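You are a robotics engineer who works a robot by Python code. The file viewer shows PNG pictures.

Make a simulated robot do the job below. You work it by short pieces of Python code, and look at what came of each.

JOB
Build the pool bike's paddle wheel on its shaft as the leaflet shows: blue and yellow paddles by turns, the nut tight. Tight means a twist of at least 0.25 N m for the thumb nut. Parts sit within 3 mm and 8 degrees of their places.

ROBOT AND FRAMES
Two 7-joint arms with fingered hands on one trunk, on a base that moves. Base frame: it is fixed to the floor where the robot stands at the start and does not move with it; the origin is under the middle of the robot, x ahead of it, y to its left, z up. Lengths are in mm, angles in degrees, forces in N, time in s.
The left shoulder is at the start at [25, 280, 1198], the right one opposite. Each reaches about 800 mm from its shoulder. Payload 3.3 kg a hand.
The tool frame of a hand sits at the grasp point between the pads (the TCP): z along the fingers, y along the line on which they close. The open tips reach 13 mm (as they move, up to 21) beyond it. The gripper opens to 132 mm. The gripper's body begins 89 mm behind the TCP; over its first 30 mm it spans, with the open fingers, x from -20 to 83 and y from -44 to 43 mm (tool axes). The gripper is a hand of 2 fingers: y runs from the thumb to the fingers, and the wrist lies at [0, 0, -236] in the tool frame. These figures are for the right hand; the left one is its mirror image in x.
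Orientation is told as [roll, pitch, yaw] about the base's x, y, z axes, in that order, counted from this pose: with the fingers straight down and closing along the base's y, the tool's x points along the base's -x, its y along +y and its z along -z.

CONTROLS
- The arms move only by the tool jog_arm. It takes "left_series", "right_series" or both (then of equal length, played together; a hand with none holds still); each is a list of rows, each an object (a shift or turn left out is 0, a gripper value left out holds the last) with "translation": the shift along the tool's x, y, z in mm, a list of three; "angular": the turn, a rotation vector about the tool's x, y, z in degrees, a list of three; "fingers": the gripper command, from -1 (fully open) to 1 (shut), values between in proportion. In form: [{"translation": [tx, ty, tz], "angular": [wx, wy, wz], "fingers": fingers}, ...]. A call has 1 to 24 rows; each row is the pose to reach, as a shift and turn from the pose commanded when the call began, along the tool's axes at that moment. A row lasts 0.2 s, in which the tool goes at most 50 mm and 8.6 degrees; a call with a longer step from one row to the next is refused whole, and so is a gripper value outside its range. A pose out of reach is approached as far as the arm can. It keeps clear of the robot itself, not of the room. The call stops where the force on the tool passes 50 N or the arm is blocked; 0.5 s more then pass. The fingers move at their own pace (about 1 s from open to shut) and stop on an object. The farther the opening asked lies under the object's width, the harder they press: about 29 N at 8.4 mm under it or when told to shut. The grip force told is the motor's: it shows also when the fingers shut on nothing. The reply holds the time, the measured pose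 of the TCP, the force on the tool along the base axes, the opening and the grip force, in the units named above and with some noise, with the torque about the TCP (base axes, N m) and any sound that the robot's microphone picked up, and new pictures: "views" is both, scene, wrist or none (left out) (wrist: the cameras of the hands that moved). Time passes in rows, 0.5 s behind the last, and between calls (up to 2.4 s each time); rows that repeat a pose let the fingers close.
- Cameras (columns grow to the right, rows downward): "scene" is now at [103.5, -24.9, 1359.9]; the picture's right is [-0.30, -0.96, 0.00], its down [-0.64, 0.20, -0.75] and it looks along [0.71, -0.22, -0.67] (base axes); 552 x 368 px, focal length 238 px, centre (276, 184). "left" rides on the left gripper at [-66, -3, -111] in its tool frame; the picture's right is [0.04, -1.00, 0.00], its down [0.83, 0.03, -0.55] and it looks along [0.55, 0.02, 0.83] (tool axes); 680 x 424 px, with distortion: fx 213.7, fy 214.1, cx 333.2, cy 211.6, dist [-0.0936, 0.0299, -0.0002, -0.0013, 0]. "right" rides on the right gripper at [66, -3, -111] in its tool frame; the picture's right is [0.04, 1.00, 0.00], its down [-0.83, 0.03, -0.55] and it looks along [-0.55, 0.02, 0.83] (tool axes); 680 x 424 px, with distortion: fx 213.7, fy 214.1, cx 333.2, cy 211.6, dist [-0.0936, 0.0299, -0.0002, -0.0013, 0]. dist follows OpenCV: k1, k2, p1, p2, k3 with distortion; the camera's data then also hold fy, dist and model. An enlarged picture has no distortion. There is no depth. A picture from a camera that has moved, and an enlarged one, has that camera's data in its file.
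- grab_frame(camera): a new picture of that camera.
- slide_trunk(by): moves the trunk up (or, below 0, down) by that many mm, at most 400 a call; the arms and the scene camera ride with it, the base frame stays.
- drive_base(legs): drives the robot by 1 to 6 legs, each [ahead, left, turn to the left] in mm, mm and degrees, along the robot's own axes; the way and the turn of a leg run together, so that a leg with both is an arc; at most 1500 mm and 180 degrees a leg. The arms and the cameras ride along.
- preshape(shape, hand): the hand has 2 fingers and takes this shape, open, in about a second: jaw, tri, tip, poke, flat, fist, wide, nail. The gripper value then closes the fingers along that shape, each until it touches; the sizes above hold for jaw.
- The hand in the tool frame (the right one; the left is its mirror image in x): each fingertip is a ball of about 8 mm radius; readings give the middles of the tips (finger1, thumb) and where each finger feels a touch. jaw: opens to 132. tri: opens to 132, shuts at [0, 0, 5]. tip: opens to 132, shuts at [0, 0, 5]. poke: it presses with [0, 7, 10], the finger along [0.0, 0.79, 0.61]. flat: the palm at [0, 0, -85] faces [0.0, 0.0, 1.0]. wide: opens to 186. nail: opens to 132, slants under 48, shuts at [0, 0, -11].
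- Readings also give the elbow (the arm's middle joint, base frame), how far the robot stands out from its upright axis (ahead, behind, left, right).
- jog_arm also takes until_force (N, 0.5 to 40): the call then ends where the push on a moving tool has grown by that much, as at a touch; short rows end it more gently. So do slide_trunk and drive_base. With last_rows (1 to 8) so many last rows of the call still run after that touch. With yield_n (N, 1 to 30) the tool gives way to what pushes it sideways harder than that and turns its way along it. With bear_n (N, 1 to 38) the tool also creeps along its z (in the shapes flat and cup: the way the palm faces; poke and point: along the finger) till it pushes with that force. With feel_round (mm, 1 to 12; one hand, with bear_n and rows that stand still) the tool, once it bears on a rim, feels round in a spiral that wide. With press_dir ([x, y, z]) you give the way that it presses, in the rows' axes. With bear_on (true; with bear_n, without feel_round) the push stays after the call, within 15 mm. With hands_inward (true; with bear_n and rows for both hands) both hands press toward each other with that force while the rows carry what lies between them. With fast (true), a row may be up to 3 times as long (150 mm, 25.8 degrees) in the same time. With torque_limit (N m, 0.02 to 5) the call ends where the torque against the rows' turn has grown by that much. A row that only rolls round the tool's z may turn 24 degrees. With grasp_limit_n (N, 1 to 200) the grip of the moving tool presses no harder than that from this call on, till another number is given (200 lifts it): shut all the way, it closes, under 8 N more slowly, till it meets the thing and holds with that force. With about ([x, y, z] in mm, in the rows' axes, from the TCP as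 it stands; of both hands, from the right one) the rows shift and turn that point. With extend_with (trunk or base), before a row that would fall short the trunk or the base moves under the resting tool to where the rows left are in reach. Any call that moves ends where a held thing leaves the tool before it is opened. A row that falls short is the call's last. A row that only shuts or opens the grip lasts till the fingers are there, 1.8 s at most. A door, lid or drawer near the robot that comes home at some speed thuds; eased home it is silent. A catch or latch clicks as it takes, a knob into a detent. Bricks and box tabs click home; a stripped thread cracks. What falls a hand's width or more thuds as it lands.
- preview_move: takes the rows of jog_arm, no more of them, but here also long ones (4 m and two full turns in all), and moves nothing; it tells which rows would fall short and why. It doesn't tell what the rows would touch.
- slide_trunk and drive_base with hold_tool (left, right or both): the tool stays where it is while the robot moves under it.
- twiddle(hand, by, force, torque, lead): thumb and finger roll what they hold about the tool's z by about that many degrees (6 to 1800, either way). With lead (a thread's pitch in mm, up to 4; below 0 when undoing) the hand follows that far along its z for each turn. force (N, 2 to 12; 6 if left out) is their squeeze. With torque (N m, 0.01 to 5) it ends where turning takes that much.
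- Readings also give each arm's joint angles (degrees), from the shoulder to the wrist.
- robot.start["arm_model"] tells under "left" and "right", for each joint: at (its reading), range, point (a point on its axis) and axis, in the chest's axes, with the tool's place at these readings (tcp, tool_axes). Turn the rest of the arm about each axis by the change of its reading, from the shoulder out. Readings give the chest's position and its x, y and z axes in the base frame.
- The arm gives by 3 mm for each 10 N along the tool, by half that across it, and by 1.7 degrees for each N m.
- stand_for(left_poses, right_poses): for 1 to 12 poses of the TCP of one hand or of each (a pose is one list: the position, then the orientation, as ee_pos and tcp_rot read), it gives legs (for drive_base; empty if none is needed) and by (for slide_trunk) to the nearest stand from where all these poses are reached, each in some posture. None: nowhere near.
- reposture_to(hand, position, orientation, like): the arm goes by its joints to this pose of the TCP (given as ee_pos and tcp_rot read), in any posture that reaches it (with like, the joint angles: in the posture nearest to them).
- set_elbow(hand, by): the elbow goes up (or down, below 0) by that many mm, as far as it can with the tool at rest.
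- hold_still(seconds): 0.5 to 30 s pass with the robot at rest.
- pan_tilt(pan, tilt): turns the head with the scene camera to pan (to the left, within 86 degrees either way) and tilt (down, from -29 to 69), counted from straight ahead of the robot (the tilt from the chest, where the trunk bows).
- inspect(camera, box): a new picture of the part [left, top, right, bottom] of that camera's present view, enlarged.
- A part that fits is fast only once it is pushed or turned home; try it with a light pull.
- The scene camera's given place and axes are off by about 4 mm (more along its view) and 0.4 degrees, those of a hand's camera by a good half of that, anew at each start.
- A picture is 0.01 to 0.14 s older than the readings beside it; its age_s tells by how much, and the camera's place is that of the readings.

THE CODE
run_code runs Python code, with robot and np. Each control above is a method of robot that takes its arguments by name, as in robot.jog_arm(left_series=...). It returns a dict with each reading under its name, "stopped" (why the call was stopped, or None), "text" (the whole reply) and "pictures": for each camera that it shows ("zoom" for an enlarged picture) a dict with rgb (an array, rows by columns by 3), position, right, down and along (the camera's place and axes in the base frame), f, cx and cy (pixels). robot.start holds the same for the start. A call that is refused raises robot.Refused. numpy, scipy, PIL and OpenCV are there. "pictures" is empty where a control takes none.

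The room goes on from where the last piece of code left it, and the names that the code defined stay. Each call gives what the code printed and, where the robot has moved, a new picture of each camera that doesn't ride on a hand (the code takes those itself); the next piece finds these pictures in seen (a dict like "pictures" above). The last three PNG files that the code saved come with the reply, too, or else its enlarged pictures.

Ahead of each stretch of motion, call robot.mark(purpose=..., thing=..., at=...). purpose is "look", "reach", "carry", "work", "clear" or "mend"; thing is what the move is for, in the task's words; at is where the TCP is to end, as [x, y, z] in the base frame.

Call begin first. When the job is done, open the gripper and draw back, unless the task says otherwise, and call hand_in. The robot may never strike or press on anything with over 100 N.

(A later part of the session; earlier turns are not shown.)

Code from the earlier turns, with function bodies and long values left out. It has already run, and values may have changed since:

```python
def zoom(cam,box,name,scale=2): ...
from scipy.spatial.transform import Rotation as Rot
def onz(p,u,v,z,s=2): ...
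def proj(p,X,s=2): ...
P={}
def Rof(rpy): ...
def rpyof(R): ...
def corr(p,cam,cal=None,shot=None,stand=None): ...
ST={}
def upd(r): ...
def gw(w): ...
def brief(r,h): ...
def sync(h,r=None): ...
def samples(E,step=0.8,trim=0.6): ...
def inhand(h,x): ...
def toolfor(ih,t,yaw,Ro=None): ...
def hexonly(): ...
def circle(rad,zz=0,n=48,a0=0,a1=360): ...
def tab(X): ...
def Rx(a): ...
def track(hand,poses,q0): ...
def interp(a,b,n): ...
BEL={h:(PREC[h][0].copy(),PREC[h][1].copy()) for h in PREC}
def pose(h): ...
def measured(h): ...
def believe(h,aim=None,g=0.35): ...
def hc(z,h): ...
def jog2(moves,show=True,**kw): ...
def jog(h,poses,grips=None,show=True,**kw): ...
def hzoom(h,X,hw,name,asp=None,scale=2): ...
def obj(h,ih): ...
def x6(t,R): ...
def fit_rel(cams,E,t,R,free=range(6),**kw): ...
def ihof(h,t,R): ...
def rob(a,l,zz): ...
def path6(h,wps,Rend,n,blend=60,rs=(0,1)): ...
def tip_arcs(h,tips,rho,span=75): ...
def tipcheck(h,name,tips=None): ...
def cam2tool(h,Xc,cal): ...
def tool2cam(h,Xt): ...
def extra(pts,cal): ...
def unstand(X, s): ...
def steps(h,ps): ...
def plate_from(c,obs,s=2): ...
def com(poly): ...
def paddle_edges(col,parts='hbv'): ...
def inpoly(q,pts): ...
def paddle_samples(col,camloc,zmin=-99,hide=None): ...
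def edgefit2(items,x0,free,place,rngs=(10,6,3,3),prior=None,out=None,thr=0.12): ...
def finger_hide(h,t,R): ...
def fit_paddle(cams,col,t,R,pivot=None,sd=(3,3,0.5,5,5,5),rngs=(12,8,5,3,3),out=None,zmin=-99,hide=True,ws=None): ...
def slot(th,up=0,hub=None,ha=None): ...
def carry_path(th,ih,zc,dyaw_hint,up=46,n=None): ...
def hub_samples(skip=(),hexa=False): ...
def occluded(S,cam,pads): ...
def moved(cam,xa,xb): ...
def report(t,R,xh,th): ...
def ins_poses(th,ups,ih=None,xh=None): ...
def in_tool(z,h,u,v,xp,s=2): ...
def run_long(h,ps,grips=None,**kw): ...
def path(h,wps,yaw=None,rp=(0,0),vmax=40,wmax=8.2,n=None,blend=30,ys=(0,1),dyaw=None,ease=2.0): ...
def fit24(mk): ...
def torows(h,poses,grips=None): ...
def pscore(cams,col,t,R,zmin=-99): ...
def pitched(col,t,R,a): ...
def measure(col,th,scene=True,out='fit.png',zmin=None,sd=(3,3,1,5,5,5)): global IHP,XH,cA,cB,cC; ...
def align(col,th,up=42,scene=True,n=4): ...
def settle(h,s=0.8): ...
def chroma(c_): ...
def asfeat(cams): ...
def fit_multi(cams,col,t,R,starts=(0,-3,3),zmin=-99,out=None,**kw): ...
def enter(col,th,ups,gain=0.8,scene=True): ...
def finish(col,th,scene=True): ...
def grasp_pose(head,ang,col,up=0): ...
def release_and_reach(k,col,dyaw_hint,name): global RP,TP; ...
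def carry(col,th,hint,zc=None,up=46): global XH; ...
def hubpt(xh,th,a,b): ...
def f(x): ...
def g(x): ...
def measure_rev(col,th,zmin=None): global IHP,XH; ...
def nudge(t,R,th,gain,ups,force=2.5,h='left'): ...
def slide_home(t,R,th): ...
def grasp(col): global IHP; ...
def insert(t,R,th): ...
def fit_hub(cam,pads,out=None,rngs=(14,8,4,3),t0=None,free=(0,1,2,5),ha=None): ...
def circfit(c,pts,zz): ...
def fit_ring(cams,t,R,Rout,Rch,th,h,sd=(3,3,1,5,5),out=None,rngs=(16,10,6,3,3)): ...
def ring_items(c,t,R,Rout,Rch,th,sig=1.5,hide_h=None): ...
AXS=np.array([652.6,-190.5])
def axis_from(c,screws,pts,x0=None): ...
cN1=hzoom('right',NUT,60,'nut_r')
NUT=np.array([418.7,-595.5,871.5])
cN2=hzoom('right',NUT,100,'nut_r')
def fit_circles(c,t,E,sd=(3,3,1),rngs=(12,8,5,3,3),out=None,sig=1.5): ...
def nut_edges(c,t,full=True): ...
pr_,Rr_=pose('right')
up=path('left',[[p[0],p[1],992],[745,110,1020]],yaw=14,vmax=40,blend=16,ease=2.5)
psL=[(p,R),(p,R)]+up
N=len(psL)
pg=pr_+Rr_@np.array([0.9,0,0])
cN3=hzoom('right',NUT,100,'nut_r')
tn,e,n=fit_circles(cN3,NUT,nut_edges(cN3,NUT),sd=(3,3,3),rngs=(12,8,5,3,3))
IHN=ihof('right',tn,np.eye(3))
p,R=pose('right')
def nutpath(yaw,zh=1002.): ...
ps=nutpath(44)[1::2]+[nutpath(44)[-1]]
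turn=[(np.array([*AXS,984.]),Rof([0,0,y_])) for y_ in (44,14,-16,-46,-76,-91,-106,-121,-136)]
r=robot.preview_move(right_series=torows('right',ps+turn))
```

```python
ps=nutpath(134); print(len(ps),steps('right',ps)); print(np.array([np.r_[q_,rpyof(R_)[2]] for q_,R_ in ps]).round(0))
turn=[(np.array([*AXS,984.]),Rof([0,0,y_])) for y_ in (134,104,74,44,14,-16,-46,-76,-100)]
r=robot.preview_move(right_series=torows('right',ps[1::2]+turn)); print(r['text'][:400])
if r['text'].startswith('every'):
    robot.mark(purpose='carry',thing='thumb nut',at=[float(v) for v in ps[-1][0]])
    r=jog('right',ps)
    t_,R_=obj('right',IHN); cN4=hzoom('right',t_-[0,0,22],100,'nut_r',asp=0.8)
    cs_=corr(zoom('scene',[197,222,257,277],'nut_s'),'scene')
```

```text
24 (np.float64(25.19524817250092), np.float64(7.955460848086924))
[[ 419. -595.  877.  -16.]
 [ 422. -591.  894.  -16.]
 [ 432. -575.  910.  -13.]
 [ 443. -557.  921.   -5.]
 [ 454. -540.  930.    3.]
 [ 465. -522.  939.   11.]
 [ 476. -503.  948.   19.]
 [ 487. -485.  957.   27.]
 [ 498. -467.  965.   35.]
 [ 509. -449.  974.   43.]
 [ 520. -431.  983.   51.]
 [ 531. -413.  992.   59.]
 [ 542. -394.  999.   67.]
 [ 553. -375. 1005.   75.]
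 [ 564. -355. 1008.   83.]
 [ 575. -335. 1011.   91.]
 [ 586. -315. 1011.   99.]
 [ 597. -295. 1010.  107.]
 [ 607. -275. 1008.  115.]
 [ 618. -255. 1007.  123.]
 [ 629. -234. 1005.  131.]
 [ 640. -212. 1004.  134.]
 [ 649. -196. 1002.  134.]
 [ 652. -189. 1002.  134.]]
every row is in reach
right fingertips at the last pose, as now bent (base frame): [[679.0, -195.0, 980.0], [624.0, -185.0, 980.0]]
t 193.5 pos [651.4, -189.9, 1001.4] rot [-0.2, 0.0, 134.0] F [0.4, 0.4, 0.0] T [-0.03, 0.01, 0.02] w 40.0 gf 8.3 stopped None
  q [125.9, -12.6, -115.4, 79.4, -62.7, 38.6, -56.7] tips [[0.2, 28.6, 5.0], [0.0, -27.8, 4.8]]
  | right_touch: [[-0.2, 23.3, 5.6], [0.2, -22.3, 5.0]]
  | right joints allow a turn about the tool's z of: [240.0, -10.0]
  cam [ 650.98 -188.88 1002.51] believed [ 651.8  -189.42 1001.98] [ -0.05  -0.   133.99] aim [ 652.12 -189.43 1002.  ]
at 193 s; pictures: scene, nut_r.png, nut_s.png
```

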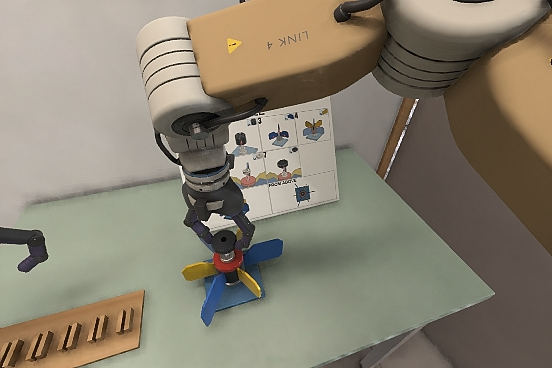

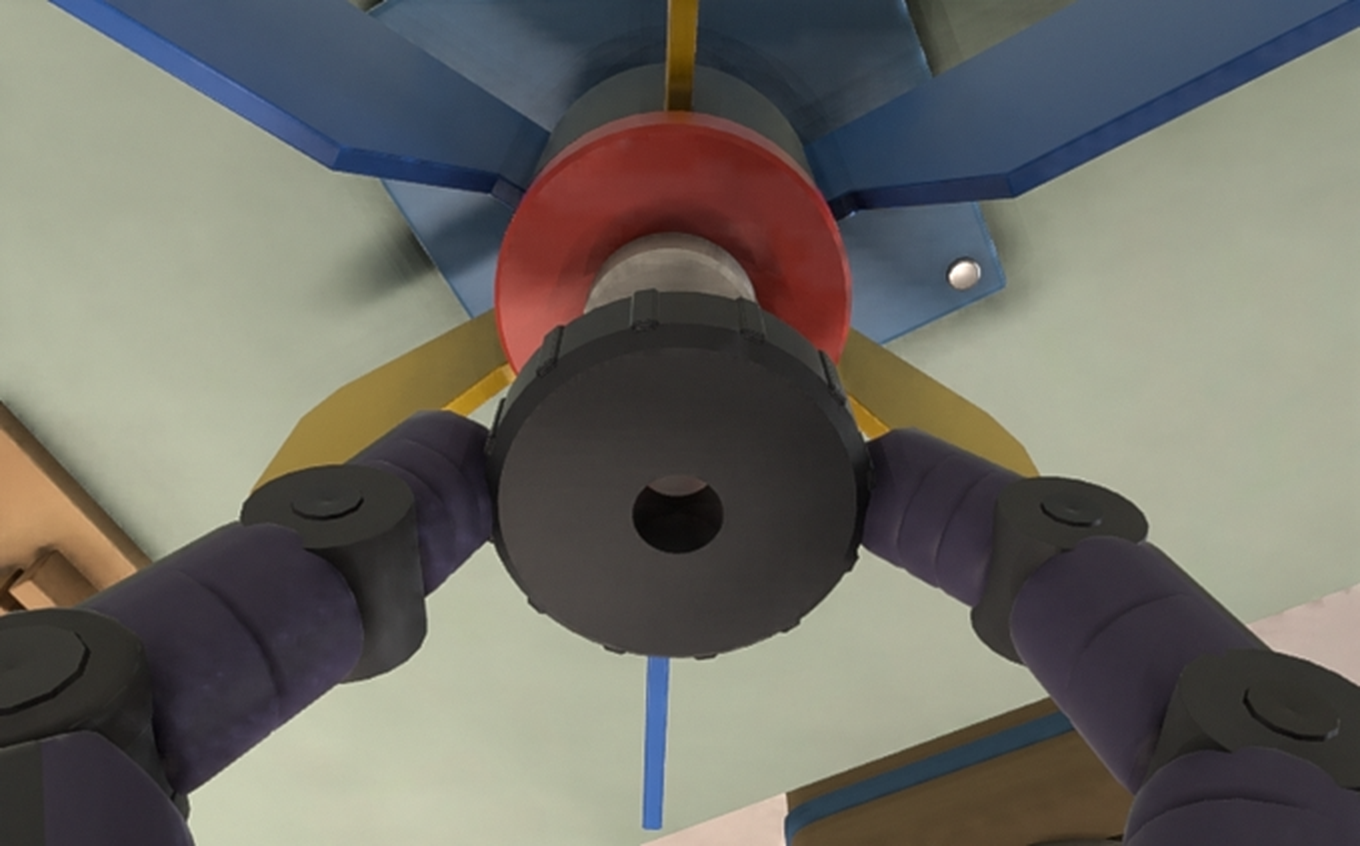

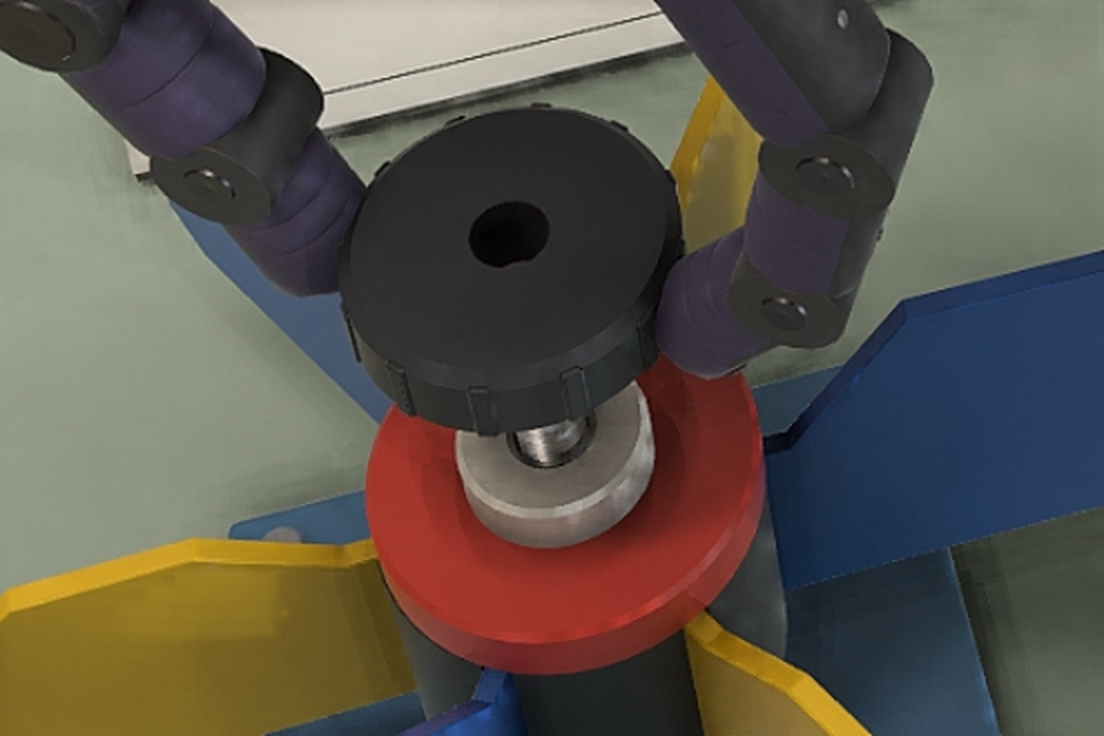

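```python
def fit_nut(c,t,R,sd=(3,3,2,5,5),rngs=(8,5,3,3),out=None):
    cam=R.T@(c['position']-t); az=np.degrees(np.arctan2(cam[1],cam[0]))
    E=circle(5.39,0,24,0,360)+circle(21.07,0,30,az-60,az+60)+circle(23.1,-1.9,30,az+115,az+245)+circle(23.1,-12.3,20,az-45,az+45)
    S,D=samples(E,0.4,0.15); pl_=lambda x:(R@Rot.from_rotvec(np.radians([x[3],x[4],0])).as_matrix(),np.array(t)+R@x[:3])
    x,e,n=edgefit2([(c,S,D,1.5,1.)],np.zeros(5),range(5),pl_,rngs,prior=lambda x:x/np.array(sd),out=out,thr=0.06); Rn,tn=pl_(x); return tn,Rn,x,e,n
# check of the model on the nut as it lay on the table
print('on table',fit_nut(cN3,tn,np.eye(3))[2:], fit_nut(cN1,NUT+[0,0,.5],np.eye(3))[2:])
cN5=hzoom('right',t_-[0,0,20],62,'nut_r',asp=1.0)
t_,R_=obj('right',IHN); tN,RN,x,e,n=fit_nut(cN5,t_,R_,out='fit.png'); print('nut',tN,RN[:,2],x,e,n,'bottom',tN-21.3*RN[:,2],'in tool',ihof('right',tN,RN)[1])
az=134+180.
tc,e,n=fit_circles(cN5,[*AXS,945.],circle(29,-9.0,20,az-50,az+50)+circle(29,-0.9,20,az+80,az+115)+circle(29,-0.9,20,az-110,az-80),sd=(3,3,3),out='fit2.png'); print('cap',tc,e,n)
tw,e,n=fit_circles(cN5,[*AXS,953.3],circle(14,-7.6,20,az-55,az+55)+circle(14,-0.9,20,az-65,az+65),sd=(3,3,0.1),rngs=(6,4,3,3)); print('washer',tw,e,n)
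print('scene: nut',[onz(cs_,509,234,zz) for zz in (1003,1004.5)],'thread foot',onz(cs_,549,432,953.2),'cap', circfit(cs_,[(366,495),(765,478),(560,638),(400,408),(690,595),(430,600)],943.9))
```

```text
on table (array([ 0.23, -0.01, -0.34, -0.69,  0.09]), 0.15, 857) (array([-0.2 ,  0.02,  0.09, -0.32, -0.05]), 0.14, 860)
nut [ 652.14 -190.34 1004.17] [-0.   -0.01  1.  ] [ 0.23 -0.14 -0.4  -0.67 -0.41] 0.12 857 bottom [ 652.23 -190.03  982.88] in tool [ 0.91  0.39 -2.19]
cap [ 653.06 -190.06  943.05] 0.23 480
washer [ 654.12 -190.56  953.31] 0.13 399
scene: nut [array([ 651.01, -190.32, 1003.  ]), array([ 649.92, -190.05, 1004.5 ])] thread foot [ 652.2  -189.74  953.2 ] cap [ 652.2  -192.37   29.09]
at 193 s; pictures: nut_r.png, fit.png, fit2.png
```

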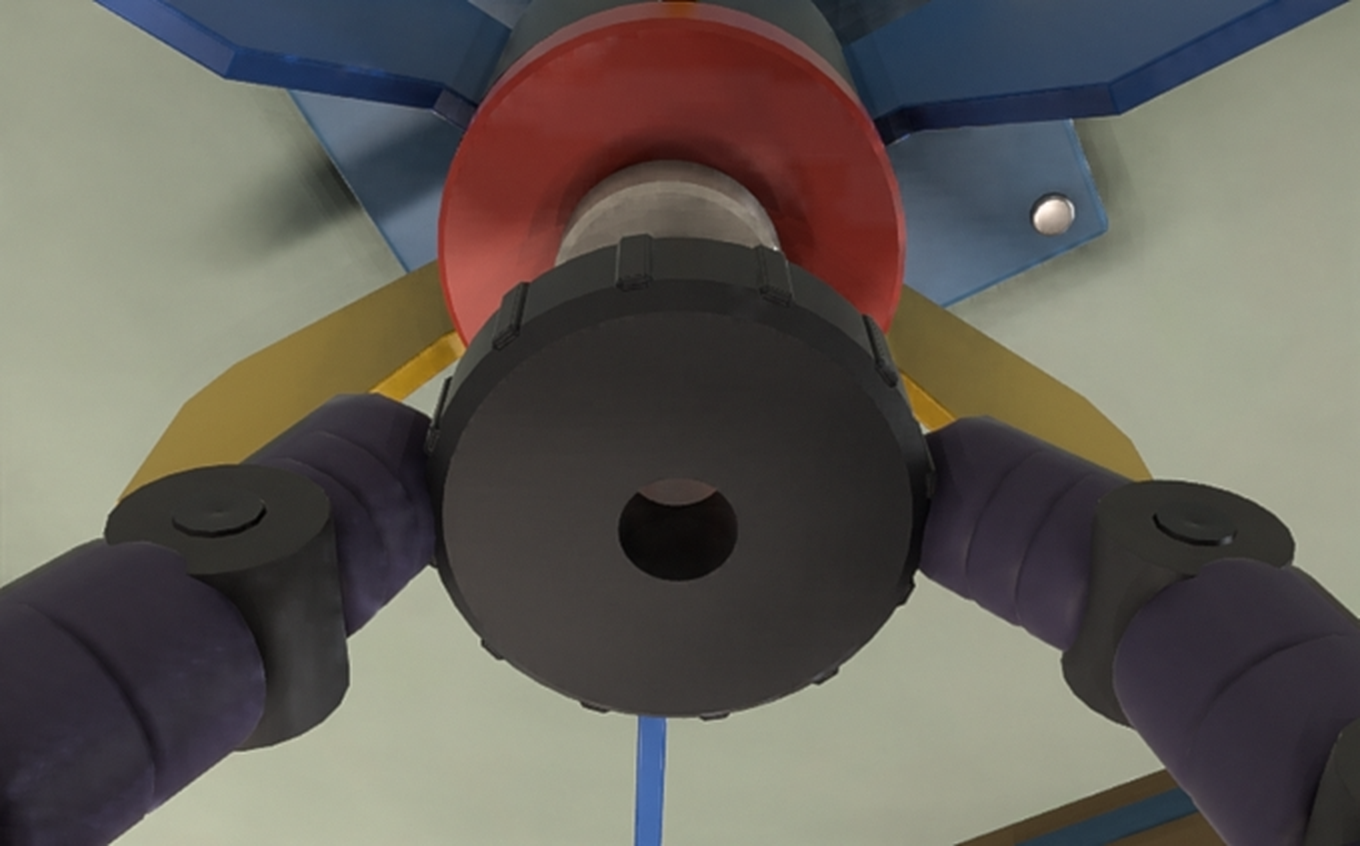

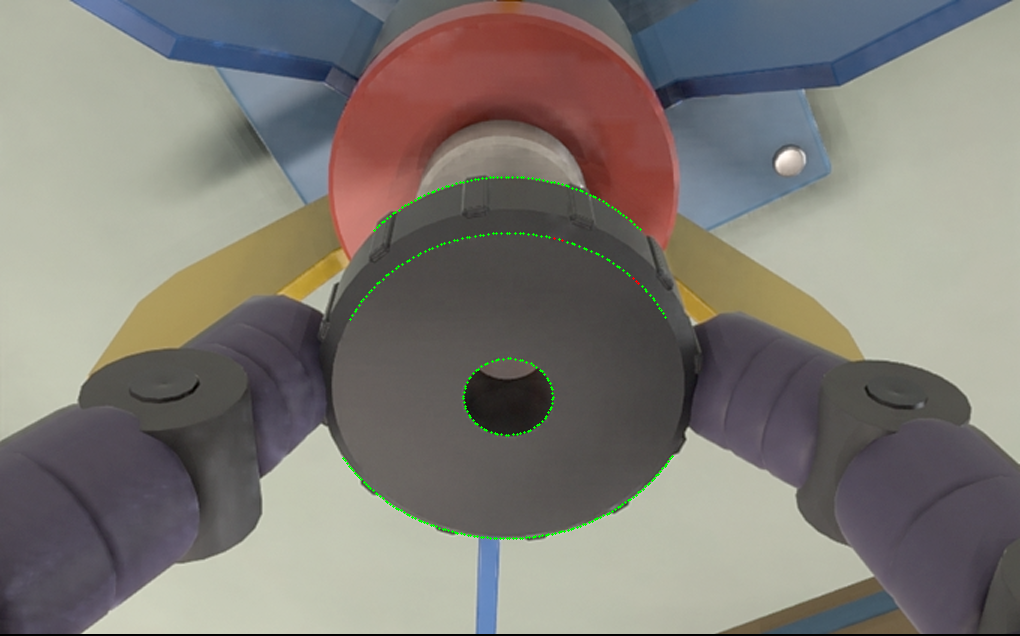

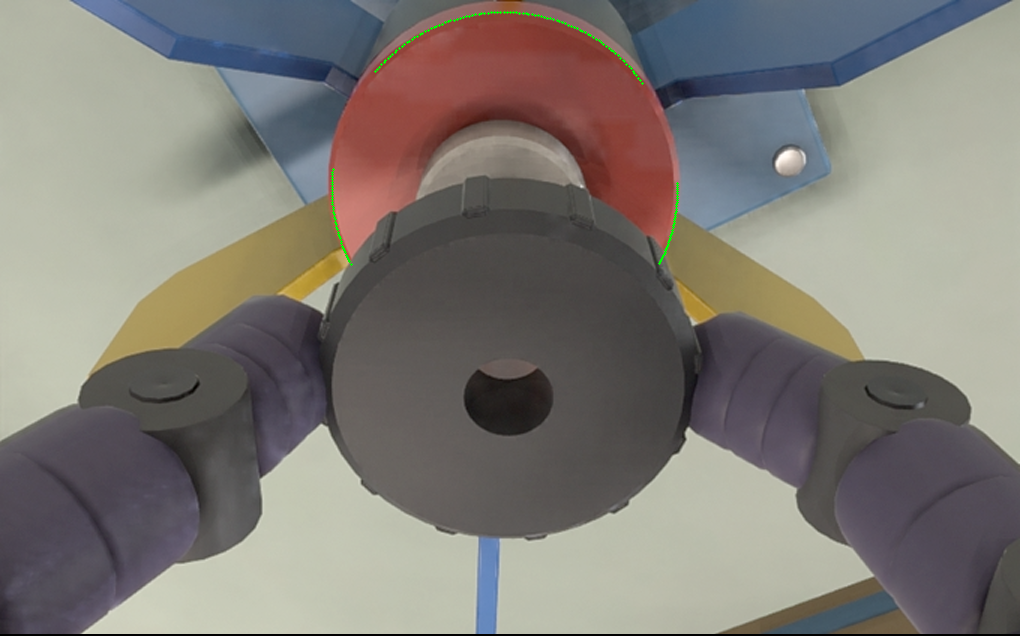

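```python
E=circle(29,-9.0,20,az-35,az+35)+circle(29,-0.9,20,az-40,az+40)+circle(29,-0.9,20,az+80,az+115)+circle(29,-0.9,20,az-110,az-80)
tc,e,n=fit_circles(cN5,[654.2,-191,945.],E,sd=(3,3,3),rngs=(4,3,2,2),out='fit2.png',sig=1.0); print('cap',tc,e,n)
print({k:proj(cN5,v).round().tolist() for k,v in P.items() if k in('FL','FR','BL','BR')})
print('axis from screw',[ (k,onz(cN5,1053,214,P[k][2])-P[k]) for k in ('BR','BL','FR','FL')])
# scene camera: nut and washer in one picture
z=corr(zoom('scene',[208,230,244,268],'nut_s'),'scene')
tNs,e,n=fit_circles(z,[650.5,-190.2,1004.],nut_edges(z,tN),sd=(3,3,0.05),rngs=(8,5,3,3),out='fit.png'); print('scene nut',tNs,e,n)
azs=np.degrees(np.arctan2(*(z['position']-tN)[[1,0]]))
tWs,e,n=fit_circles(z,[652.2,-190.2,953.2],circle(14,-7.6,20,azs-55,azs+55)+circle(13,0,20,azs-65,azs+65)+circle(6.5,0,20,azs-70,azs+70),sd=(3,3,0.05),rngs=(6,4,3,3),out='fit3.png'); print('scene washer',tWs,e,n,azs)
```

```text
cap [ 654.66 -191.39  945.33] 0.08 504
{'BL': [[260.0, -31.0]], 'BR': [[824.0, -373.0]], 'FL': [[570.0, 453.0]], 'FR': [[1055.0, 225.0]]}
axis from screw [('BR', array([-95.75,  27.6 ,   0.  ])), ('BL', array([-124.22,  -70.29,    0.  ])), ('FR', array([ 1.98, -0.87,  0.  ])), ('FL', array([-26.46, -98.6 ,   0.  ]))]
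scene nut [ 650.2  -190.16 1003.99] 0.17 499
scene washer [ 652.46 -190.3   953.2 ] 0.22 440 166.1863784254679
at 193 s; pictures: nut_s.png, fit.png, fit3.png
```

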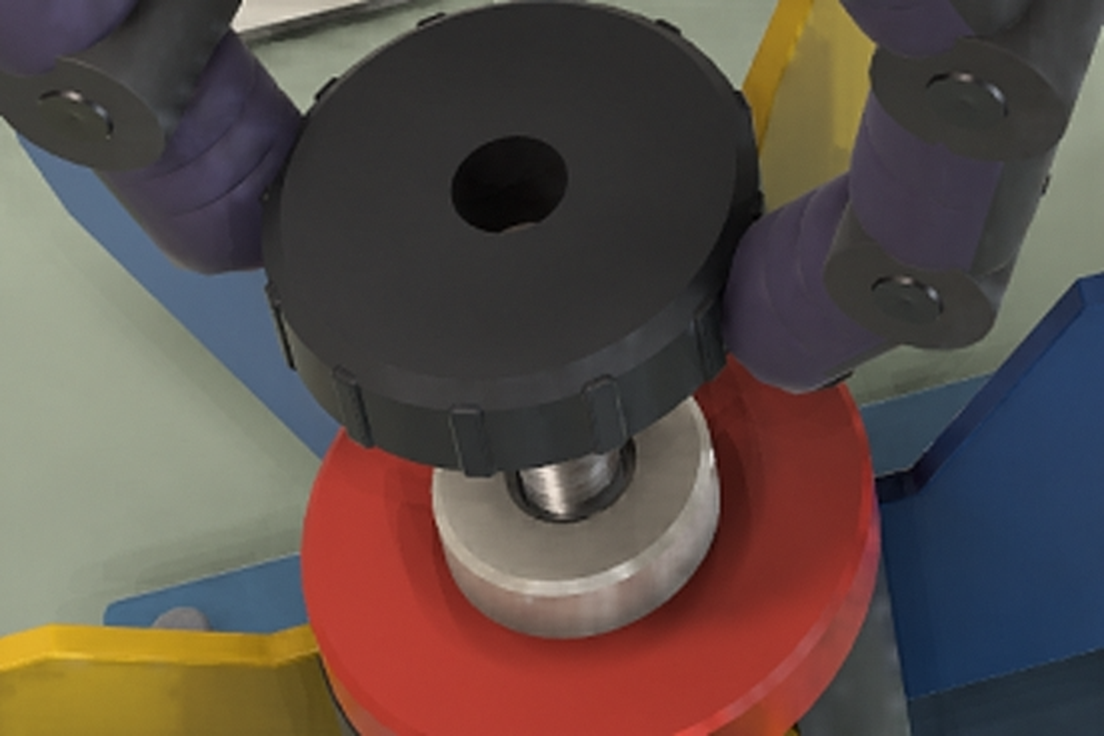

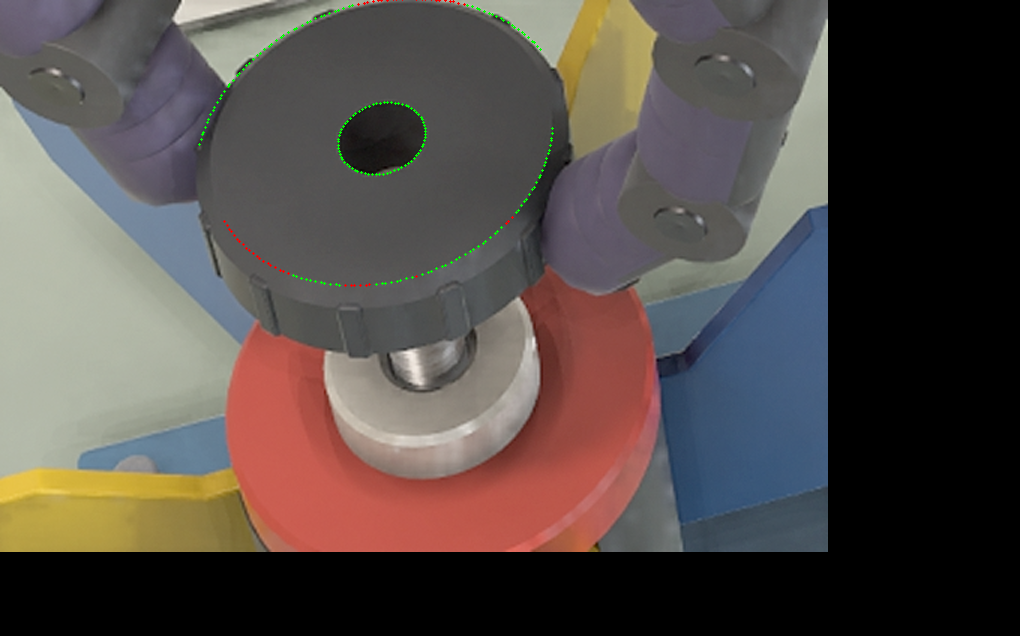

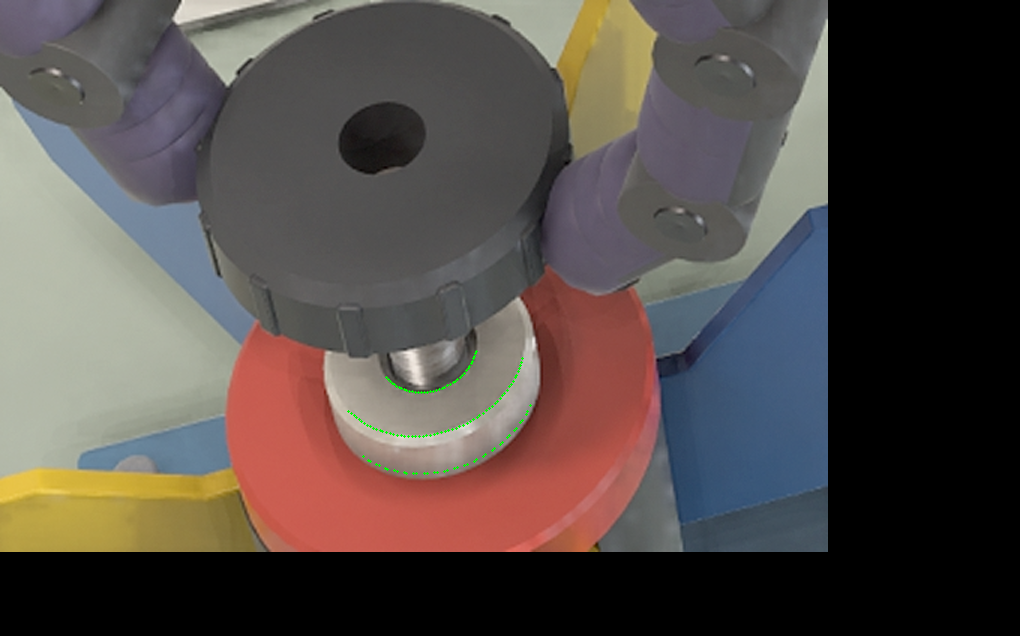

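```python
IHN=ihof('right',tN,RN)
p,R=pose('right'); d=np.array([2.0,-0.6,0]); Z0=ST['right_ee_pos'][2]
zs_=[998,993.5,990,987.5,986,984.5,983,981.5,980,978.5,977,975.5]
ps=[(np.array([p[0]+d[0],p[1]+d[1],z_]),R) for z_ in zs_]
robot.mark(purpose='carry',thing='thumb nut',at=[float(ps[-1][0][0]),float(ps[-1][0][1]),983.0])
r=jog('right',ps,until_force=2.5)
def look_nut(tag='',az=None):
    t_,R_=obj('right',IHN); c=hzoom('right',t_-[0,0,12],75,'nut_r',asp=0.9)
    tN,RN,x,e,n=fit_nut(c,t_,R_); print('nut',tN,RN[:,2],x,e,'bottom',tN-21.3*RN[:,2],'in tool',ihof('right',tN,RN)[1])
    az=np.degrees(np.arctan2(*(c['position']-tN)[[1,0]]))
    E=circle(29,-9.0,20,az-35,az+35)+circle(29,-0.9,20,az-40,az+40)+circle(29,-0.9,20,az+60,az+85)+circle(29,-0.9,20,az-85,az-60)
    best=min([fit_circles(c,[tN[0]+a*np.cos(np.radians(az)),tN[1]+a*np.sin(np.radians(az)),945.],E,sd=(3,3,3),rngs=(8,4,3,2,2),sig=1.0) for a in(-2,-1,0,1,2)],key=lambda s:s[1]); print('cap',best,'nut top over cap',tN[2]-best[0][2])
    z=corr(zoom('scene',[205,233,251,275],'nut_s'),'scene'); return c,z,tN,RN,best[0]
c,z,tN,RN,tc=look_nut()
```

```text
t 196.4 pos [653.1, -190.4, 978.7] rot [-0.1, 0.0, 134.1] F [2.2, 1.0, -0.6] T [-0.05, 0.02, -0.04] w 39.4 gf 8.1 stopped stopped in row 12 (right hand): the force on the tool changed by as much as was asked; the commanded pose now lies on the row's line, as far along as the tool got
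  q [123.0, -12.8, -116.4, 79.8, -61.5, 35.7, -56.1] tips [[0.2, 28.6, 5.0], [0.0, -29.2, 4.7]]
  | right_touch: [[0.6, 21.9, 4.4], [-0.2, -22.7, 5.0]]
  | right joints allow a turn about the tool's z of: [240.0, -20.0]
  | stopped in row 12 (right hand): the force on the tool changed by as much as was asked; the commanded pose now lies on the row's line, as far along as the tool got
  cam [ 653.05 -190.89  978.41] believed [ 653.08 -190.65  978.55] [ -0.1    0.08 134.08] aim [ 653.8  -190.02  975.5 ]
nut [ 654.17 -191.06  980.69] [-0. -0.  1.] [-0.39 -0.82 -0.06  0.7   0.25] 0.15 bottom [ 654.24 -191.03  959.39] in tool [ 1.06 -0.5  -2.13]
cap (array([ 653.91, -191.04,  940.69]), 0.19, 520) nut top over cap 40.001460899037056
at 196 s; pictures: scene, nut_r.png, nut_s.png
```

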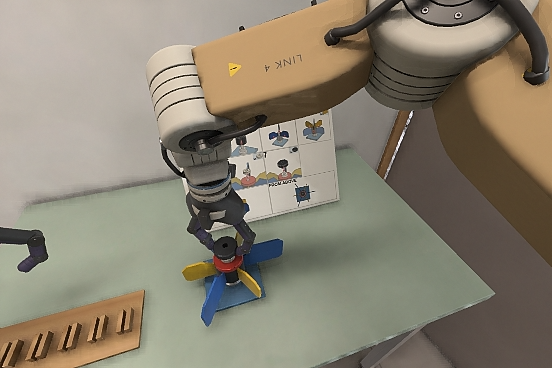

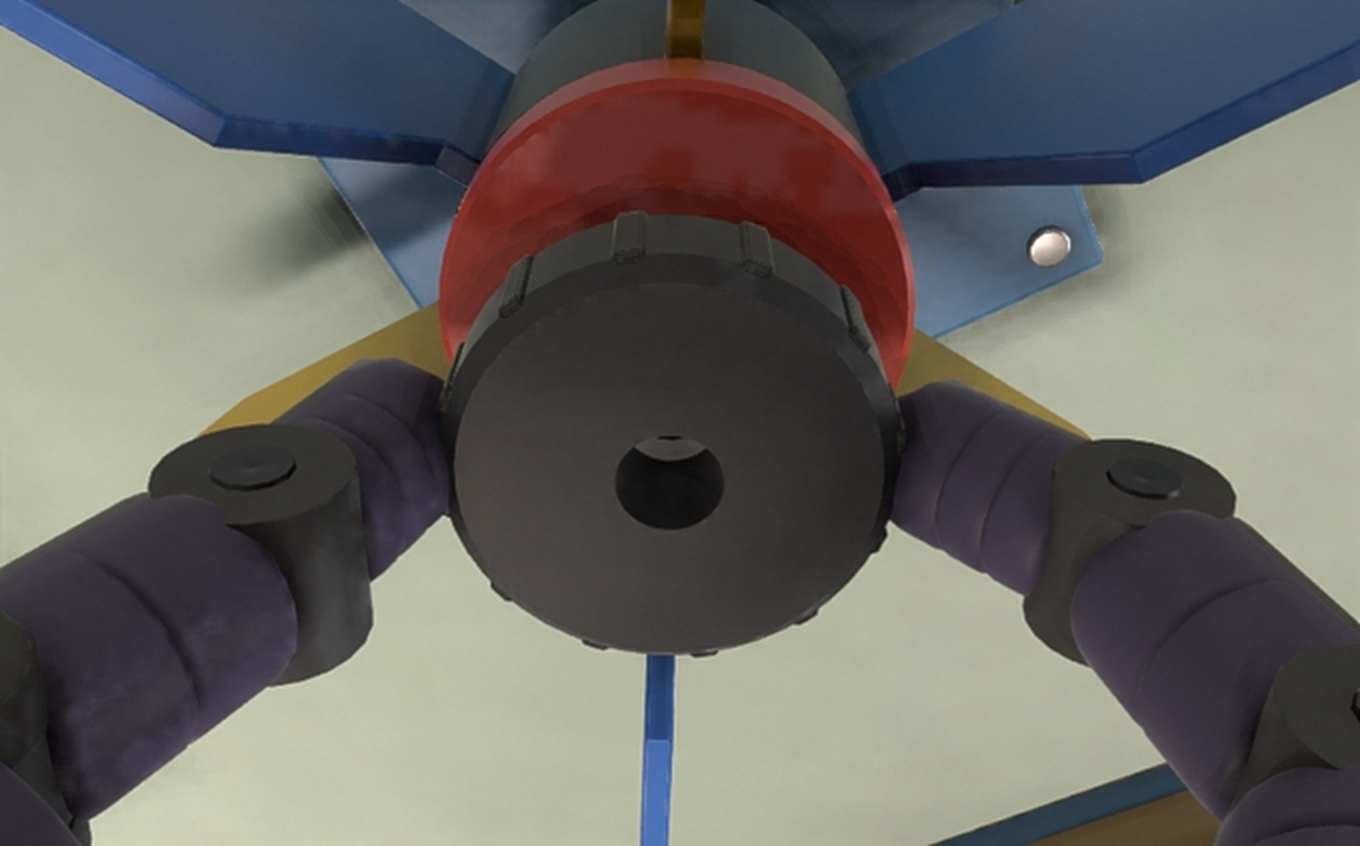

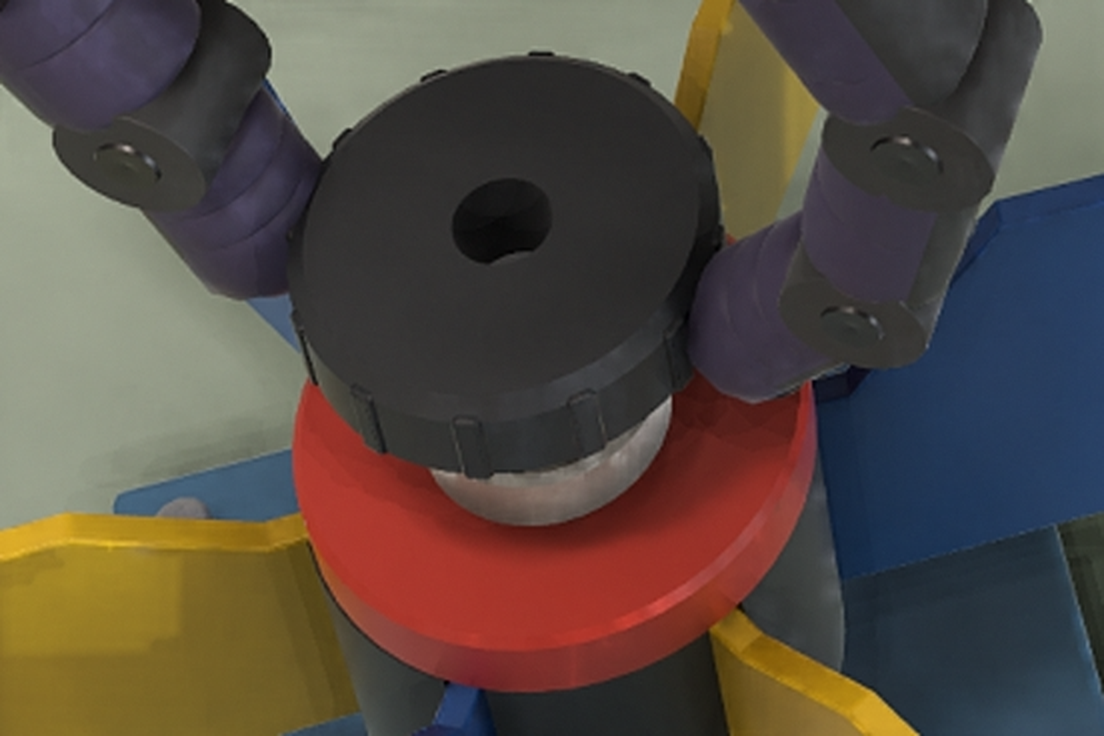

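```python
p,R=pose('right'); sh=[float(v) for v in R.T@np.array([0.7,0.1,0])]
angs=[0,8,24,44,66,88,110,132,154,176,196,212,224,228]
rows=[{'translation':sh,'angular':[0,0,float(a)]} for a in angs]
robot.mark(purpose='work',thing='thumb nut',at=[float(p[0]),float(p[1]),float(p[2]-1)])
try:
    r=upd(robot.jog_arm(right_series=rows,bear_n=3,torque_limit=0.15))
    sync('right',r); believe('right'); brief(r,'right'); print(BEL['right'][0],rpyof(BEL['right'][1]))
    c,z,tN,RN,tc=look_nut()
except robot.Refused as e: print('refused',e)
```

```text
t 199.6 pos [653.9, -190.7, 978.3] rot [0.1, -0.3, -94.0] F [1.2, -4.5, 1.9] T [0.0, -0.05, 0.04] w 39.5 gf 7.9 stopped None
  q [110.6, -11.6, -98.0, 71.2, -85.1, 21.2, 159.8] tips [[0.2, 28.6, 5.0], [0.5, -27.3, 4.8]]
  | right_touch: [[-0.1, 21.8, 4.9], [-0.3, -22.4, 5.4]]
  | right joints allow a turn about the tool's z of: [10.0, -130.0]
[ 652.91 -190.64  978.  ] [  0.1   -0.28 -94.08]
nut [ 653.37 -190.32  980.69] [-0.   -0.01  1.  ] [ 0.56 -0.11  0.5   0.93  0.87] 0.17 bottom [ 653.41 -190.18  959.39] in tool [ 0.34  0.45 -2.7 ]
cap (array([ 653.26, -190.65,  945.47]), 0.08, 520) nut top over cap 35.21823470906497
at 200 s; pictures: scene, nut_r.png, nut_s.png
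```

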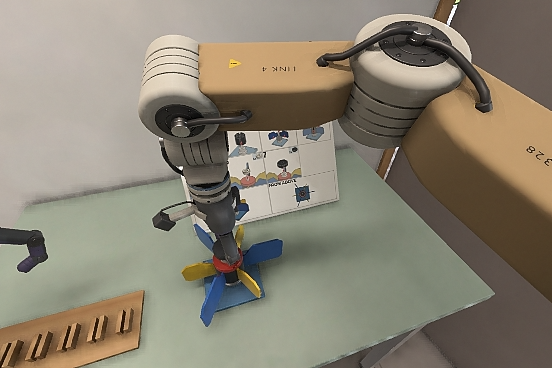

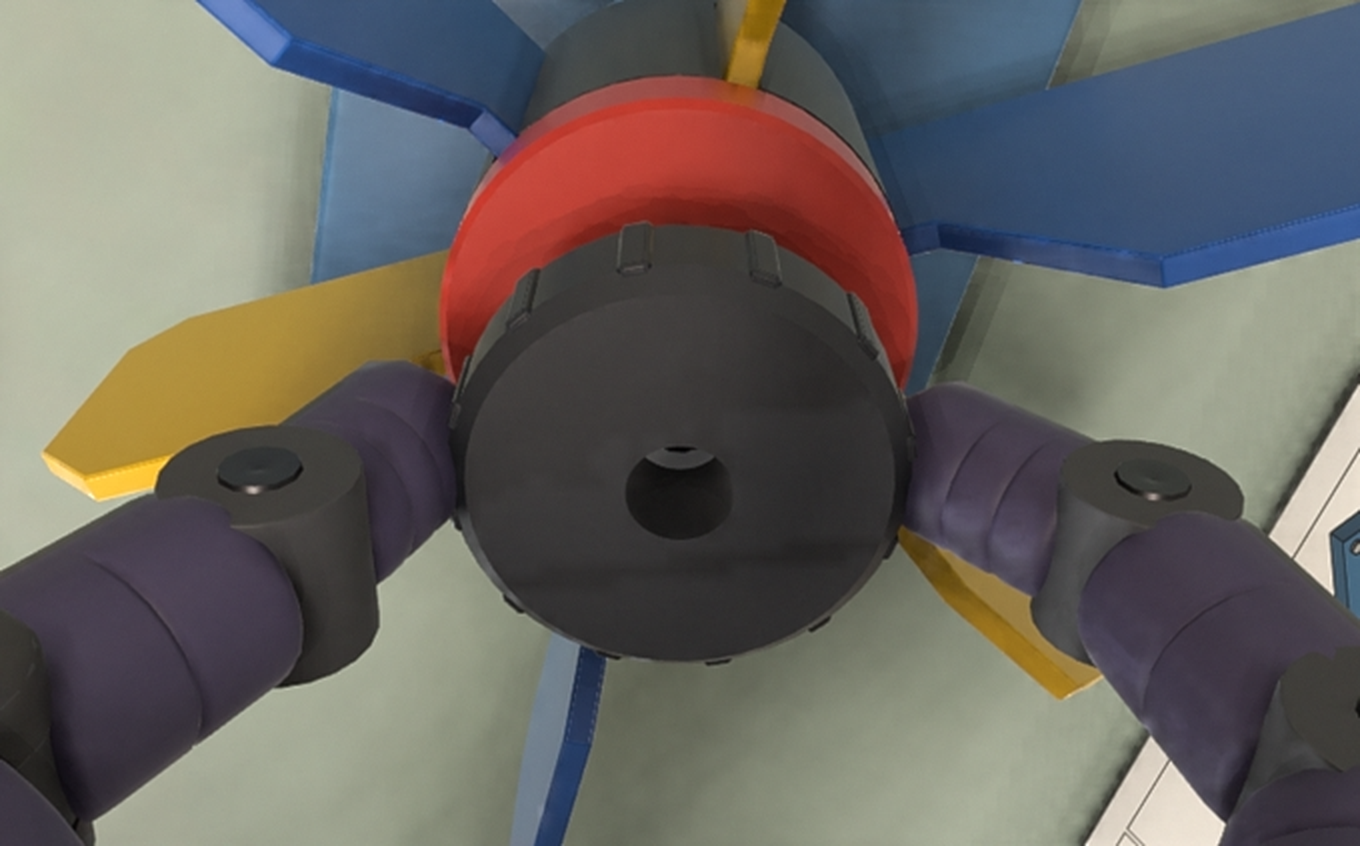

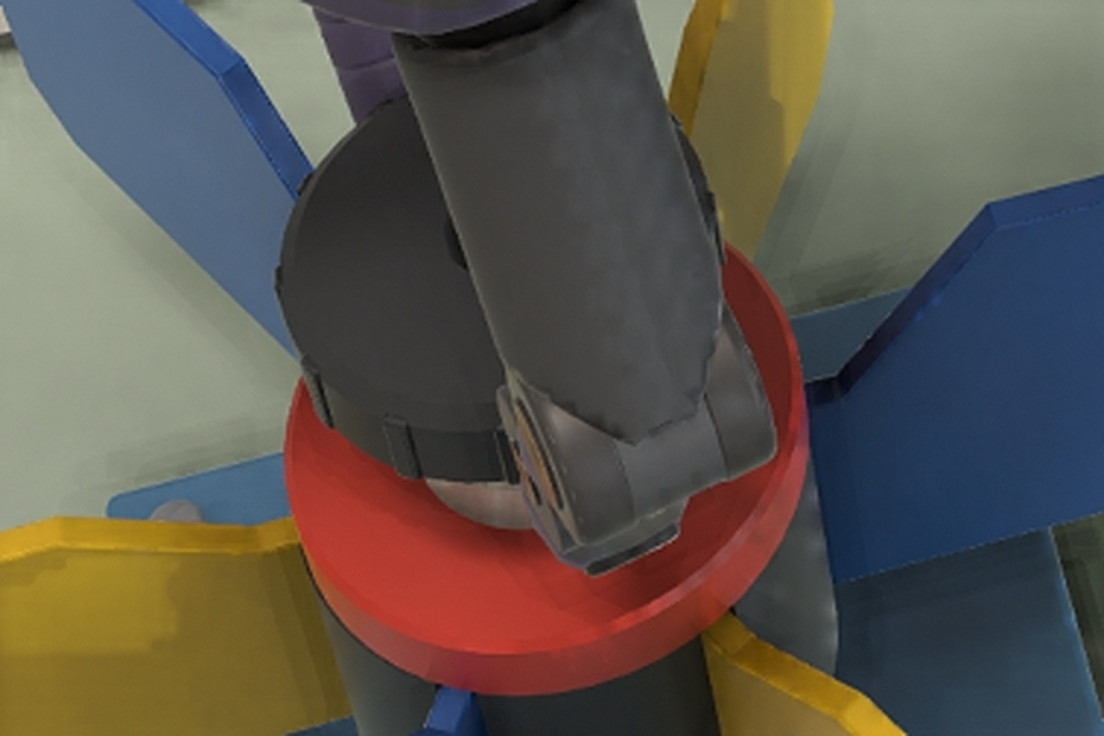

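```python
p,R=pose('right')
robot.mark(purpose='work',thing='thumb nut',at=[float(p[0]),float(p[1]),float(p[2]-5)])
try:
    r=upd(robot.twiddle(hand='right',by=1500,force=6,torque=0.12,lead=1.5))
    sync('right',r); believe('right'); brief(r,'right'); print(BEL['right'][0],rpyof(BEL['right'][1]))
    c,z,tN,RN,tc=look_nut()
except robot.Refused as e: print('refused',e)
```

```text
t 263.4 pos [653.9, -191.7, 973.8] rot [-0.4, -0.5, -84.0] F [0.5, -0.2, -0.6] T [0.01, 0.01, 0.0] w 52.2 gf 0.0 stopped None
  q [110.1, -12.0, -98.6, 70.2, -84.9, 21.3, 149.1] tips [[0.1, 34.4, 4.8], [-0.1, -35.5, 4.6]]
  | left_mean force: [0.16, 0.14, 0.29]
  | right_mean force: [-0.47, -0.1, -0.58]
  | fingers rolled: 470.0
  | strokes: 8
[ 654.05 -191.02  973.77] [ -0.38  -0.45 -84.06]
nut [ 653.58 -190.81  978.56] [-0.   -0.01  1.  ] [ 0.43 -1.07  2.58  1.67  0.82] 0.2 bottom [ 653.68 -190.67  957.26] in tool [ 0.22 -0.49 -4.79]
cap (array([ 653.33, -190.98,  945.61]), 0.09, 520) nut top over cap 32.94968562416659
at 263 s; pictures: scene, nut_r.png, nut_s.png
```

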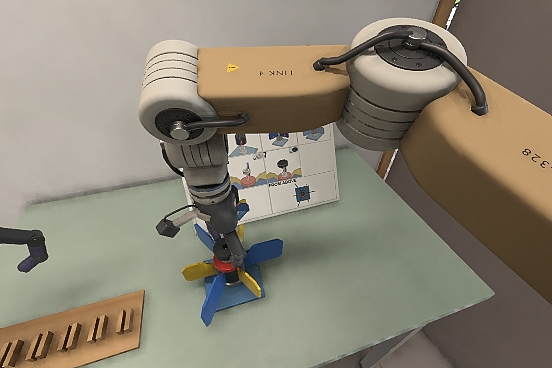

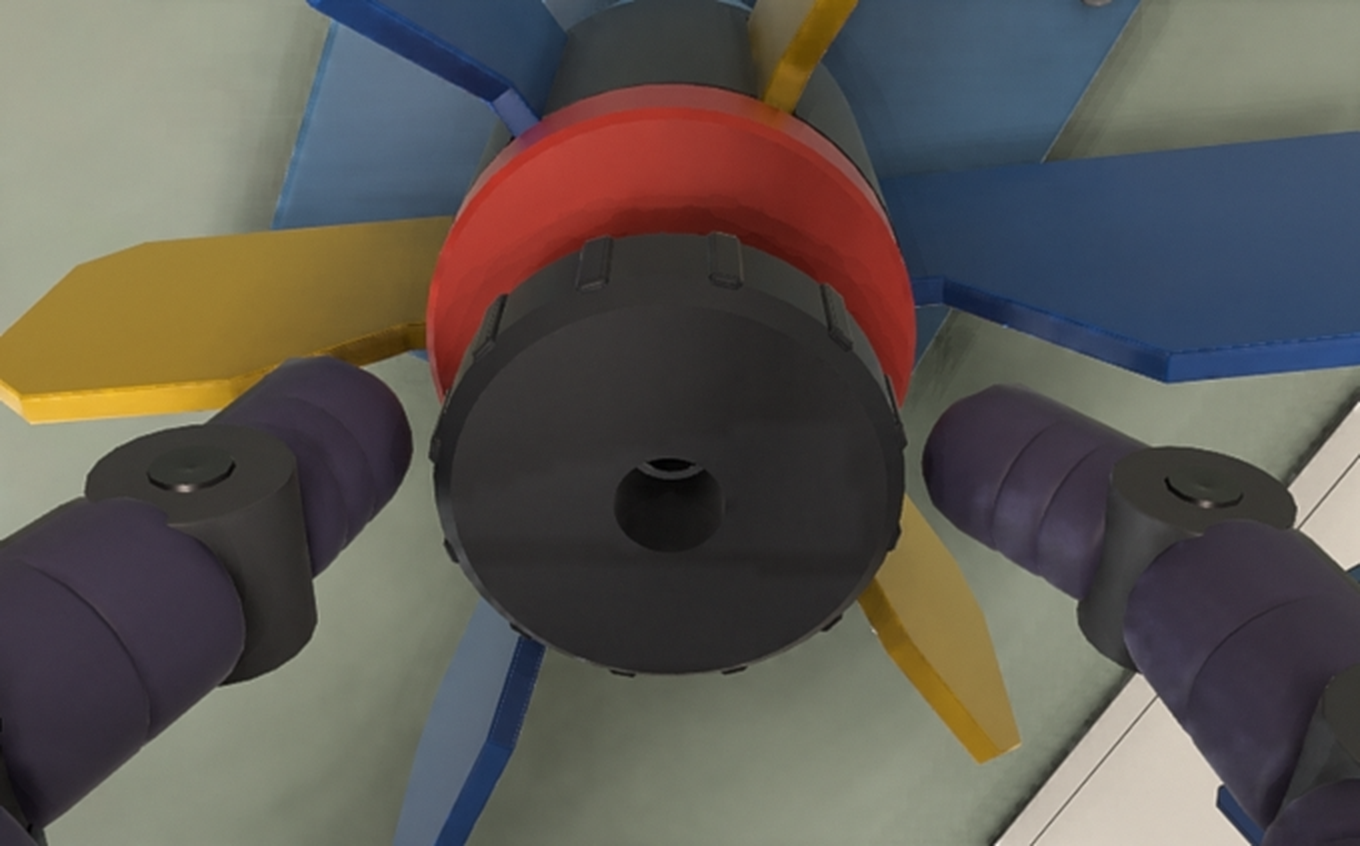

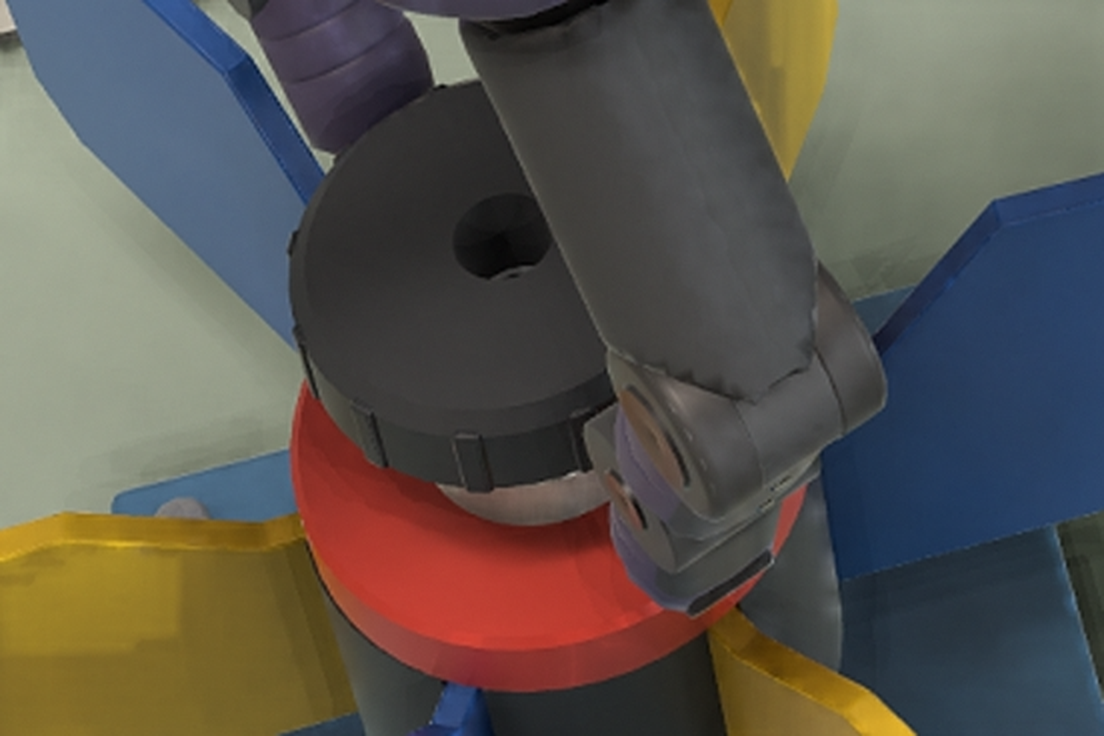

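```python
print('\n'.join(l for l in r['text'].split('\n') if not l.startswith('left')))
back=[8,26,48,71,94,117,140,163,186,205,216]
rows=[{'translation':[0,0,-2.0],'angular':[0,0,-float(a)]} for a in back]
print(robot.preview_move(right_series=rows)['text'][:700])
```

```text
clock: 263.4
right_ee_pos: [653.9, -191.7, 973.8]
right_tcp_rot: [-0.4, -0.5, -84.0]
right_wrist_force: [0.5, -0.2, -0.6]
right_mean force: [-0.47, -0.1, -0.58]
right_torque: [0.01, 0.01, 0.0]
right_grip_width: 52.2
right_grasp_force: 0.0
right_shape: tip
right_fingertips: [[0.1, 34.4, 4.8], [-0.1, -35.5, 4.6]]
right_joint angles: [110.1, -12.0, -98.6, 70.2, -84.9, 21.3, 149.1]
right_elbow: [512.2, -344.7, 1288.2]
trunk travel left (down, up): [-481.0, 279.0]
robot x, y, heading: [291.6, -73.4, -16.4]
stands out: [469.0, 280.0, 517.0, 340.0]
chest position: [301.0, -77.1, 1200.1]
chest axes: [[0.9579, -0.2857, -0.0281], [0.2858, 0.9583, -0.0016], [0.0274, -0.0065, 0.9996]]
head pan, tilt: [-17.2, 41.5]
fingers rolled: 470.0
strokes: 8
every row is in reach
right fingertips at the last pose, as now bent (base frame): [[628.0, -213.0, 971.0], [680.0, -167.0, 970.0]]
at 263 s; pictures: scene
```

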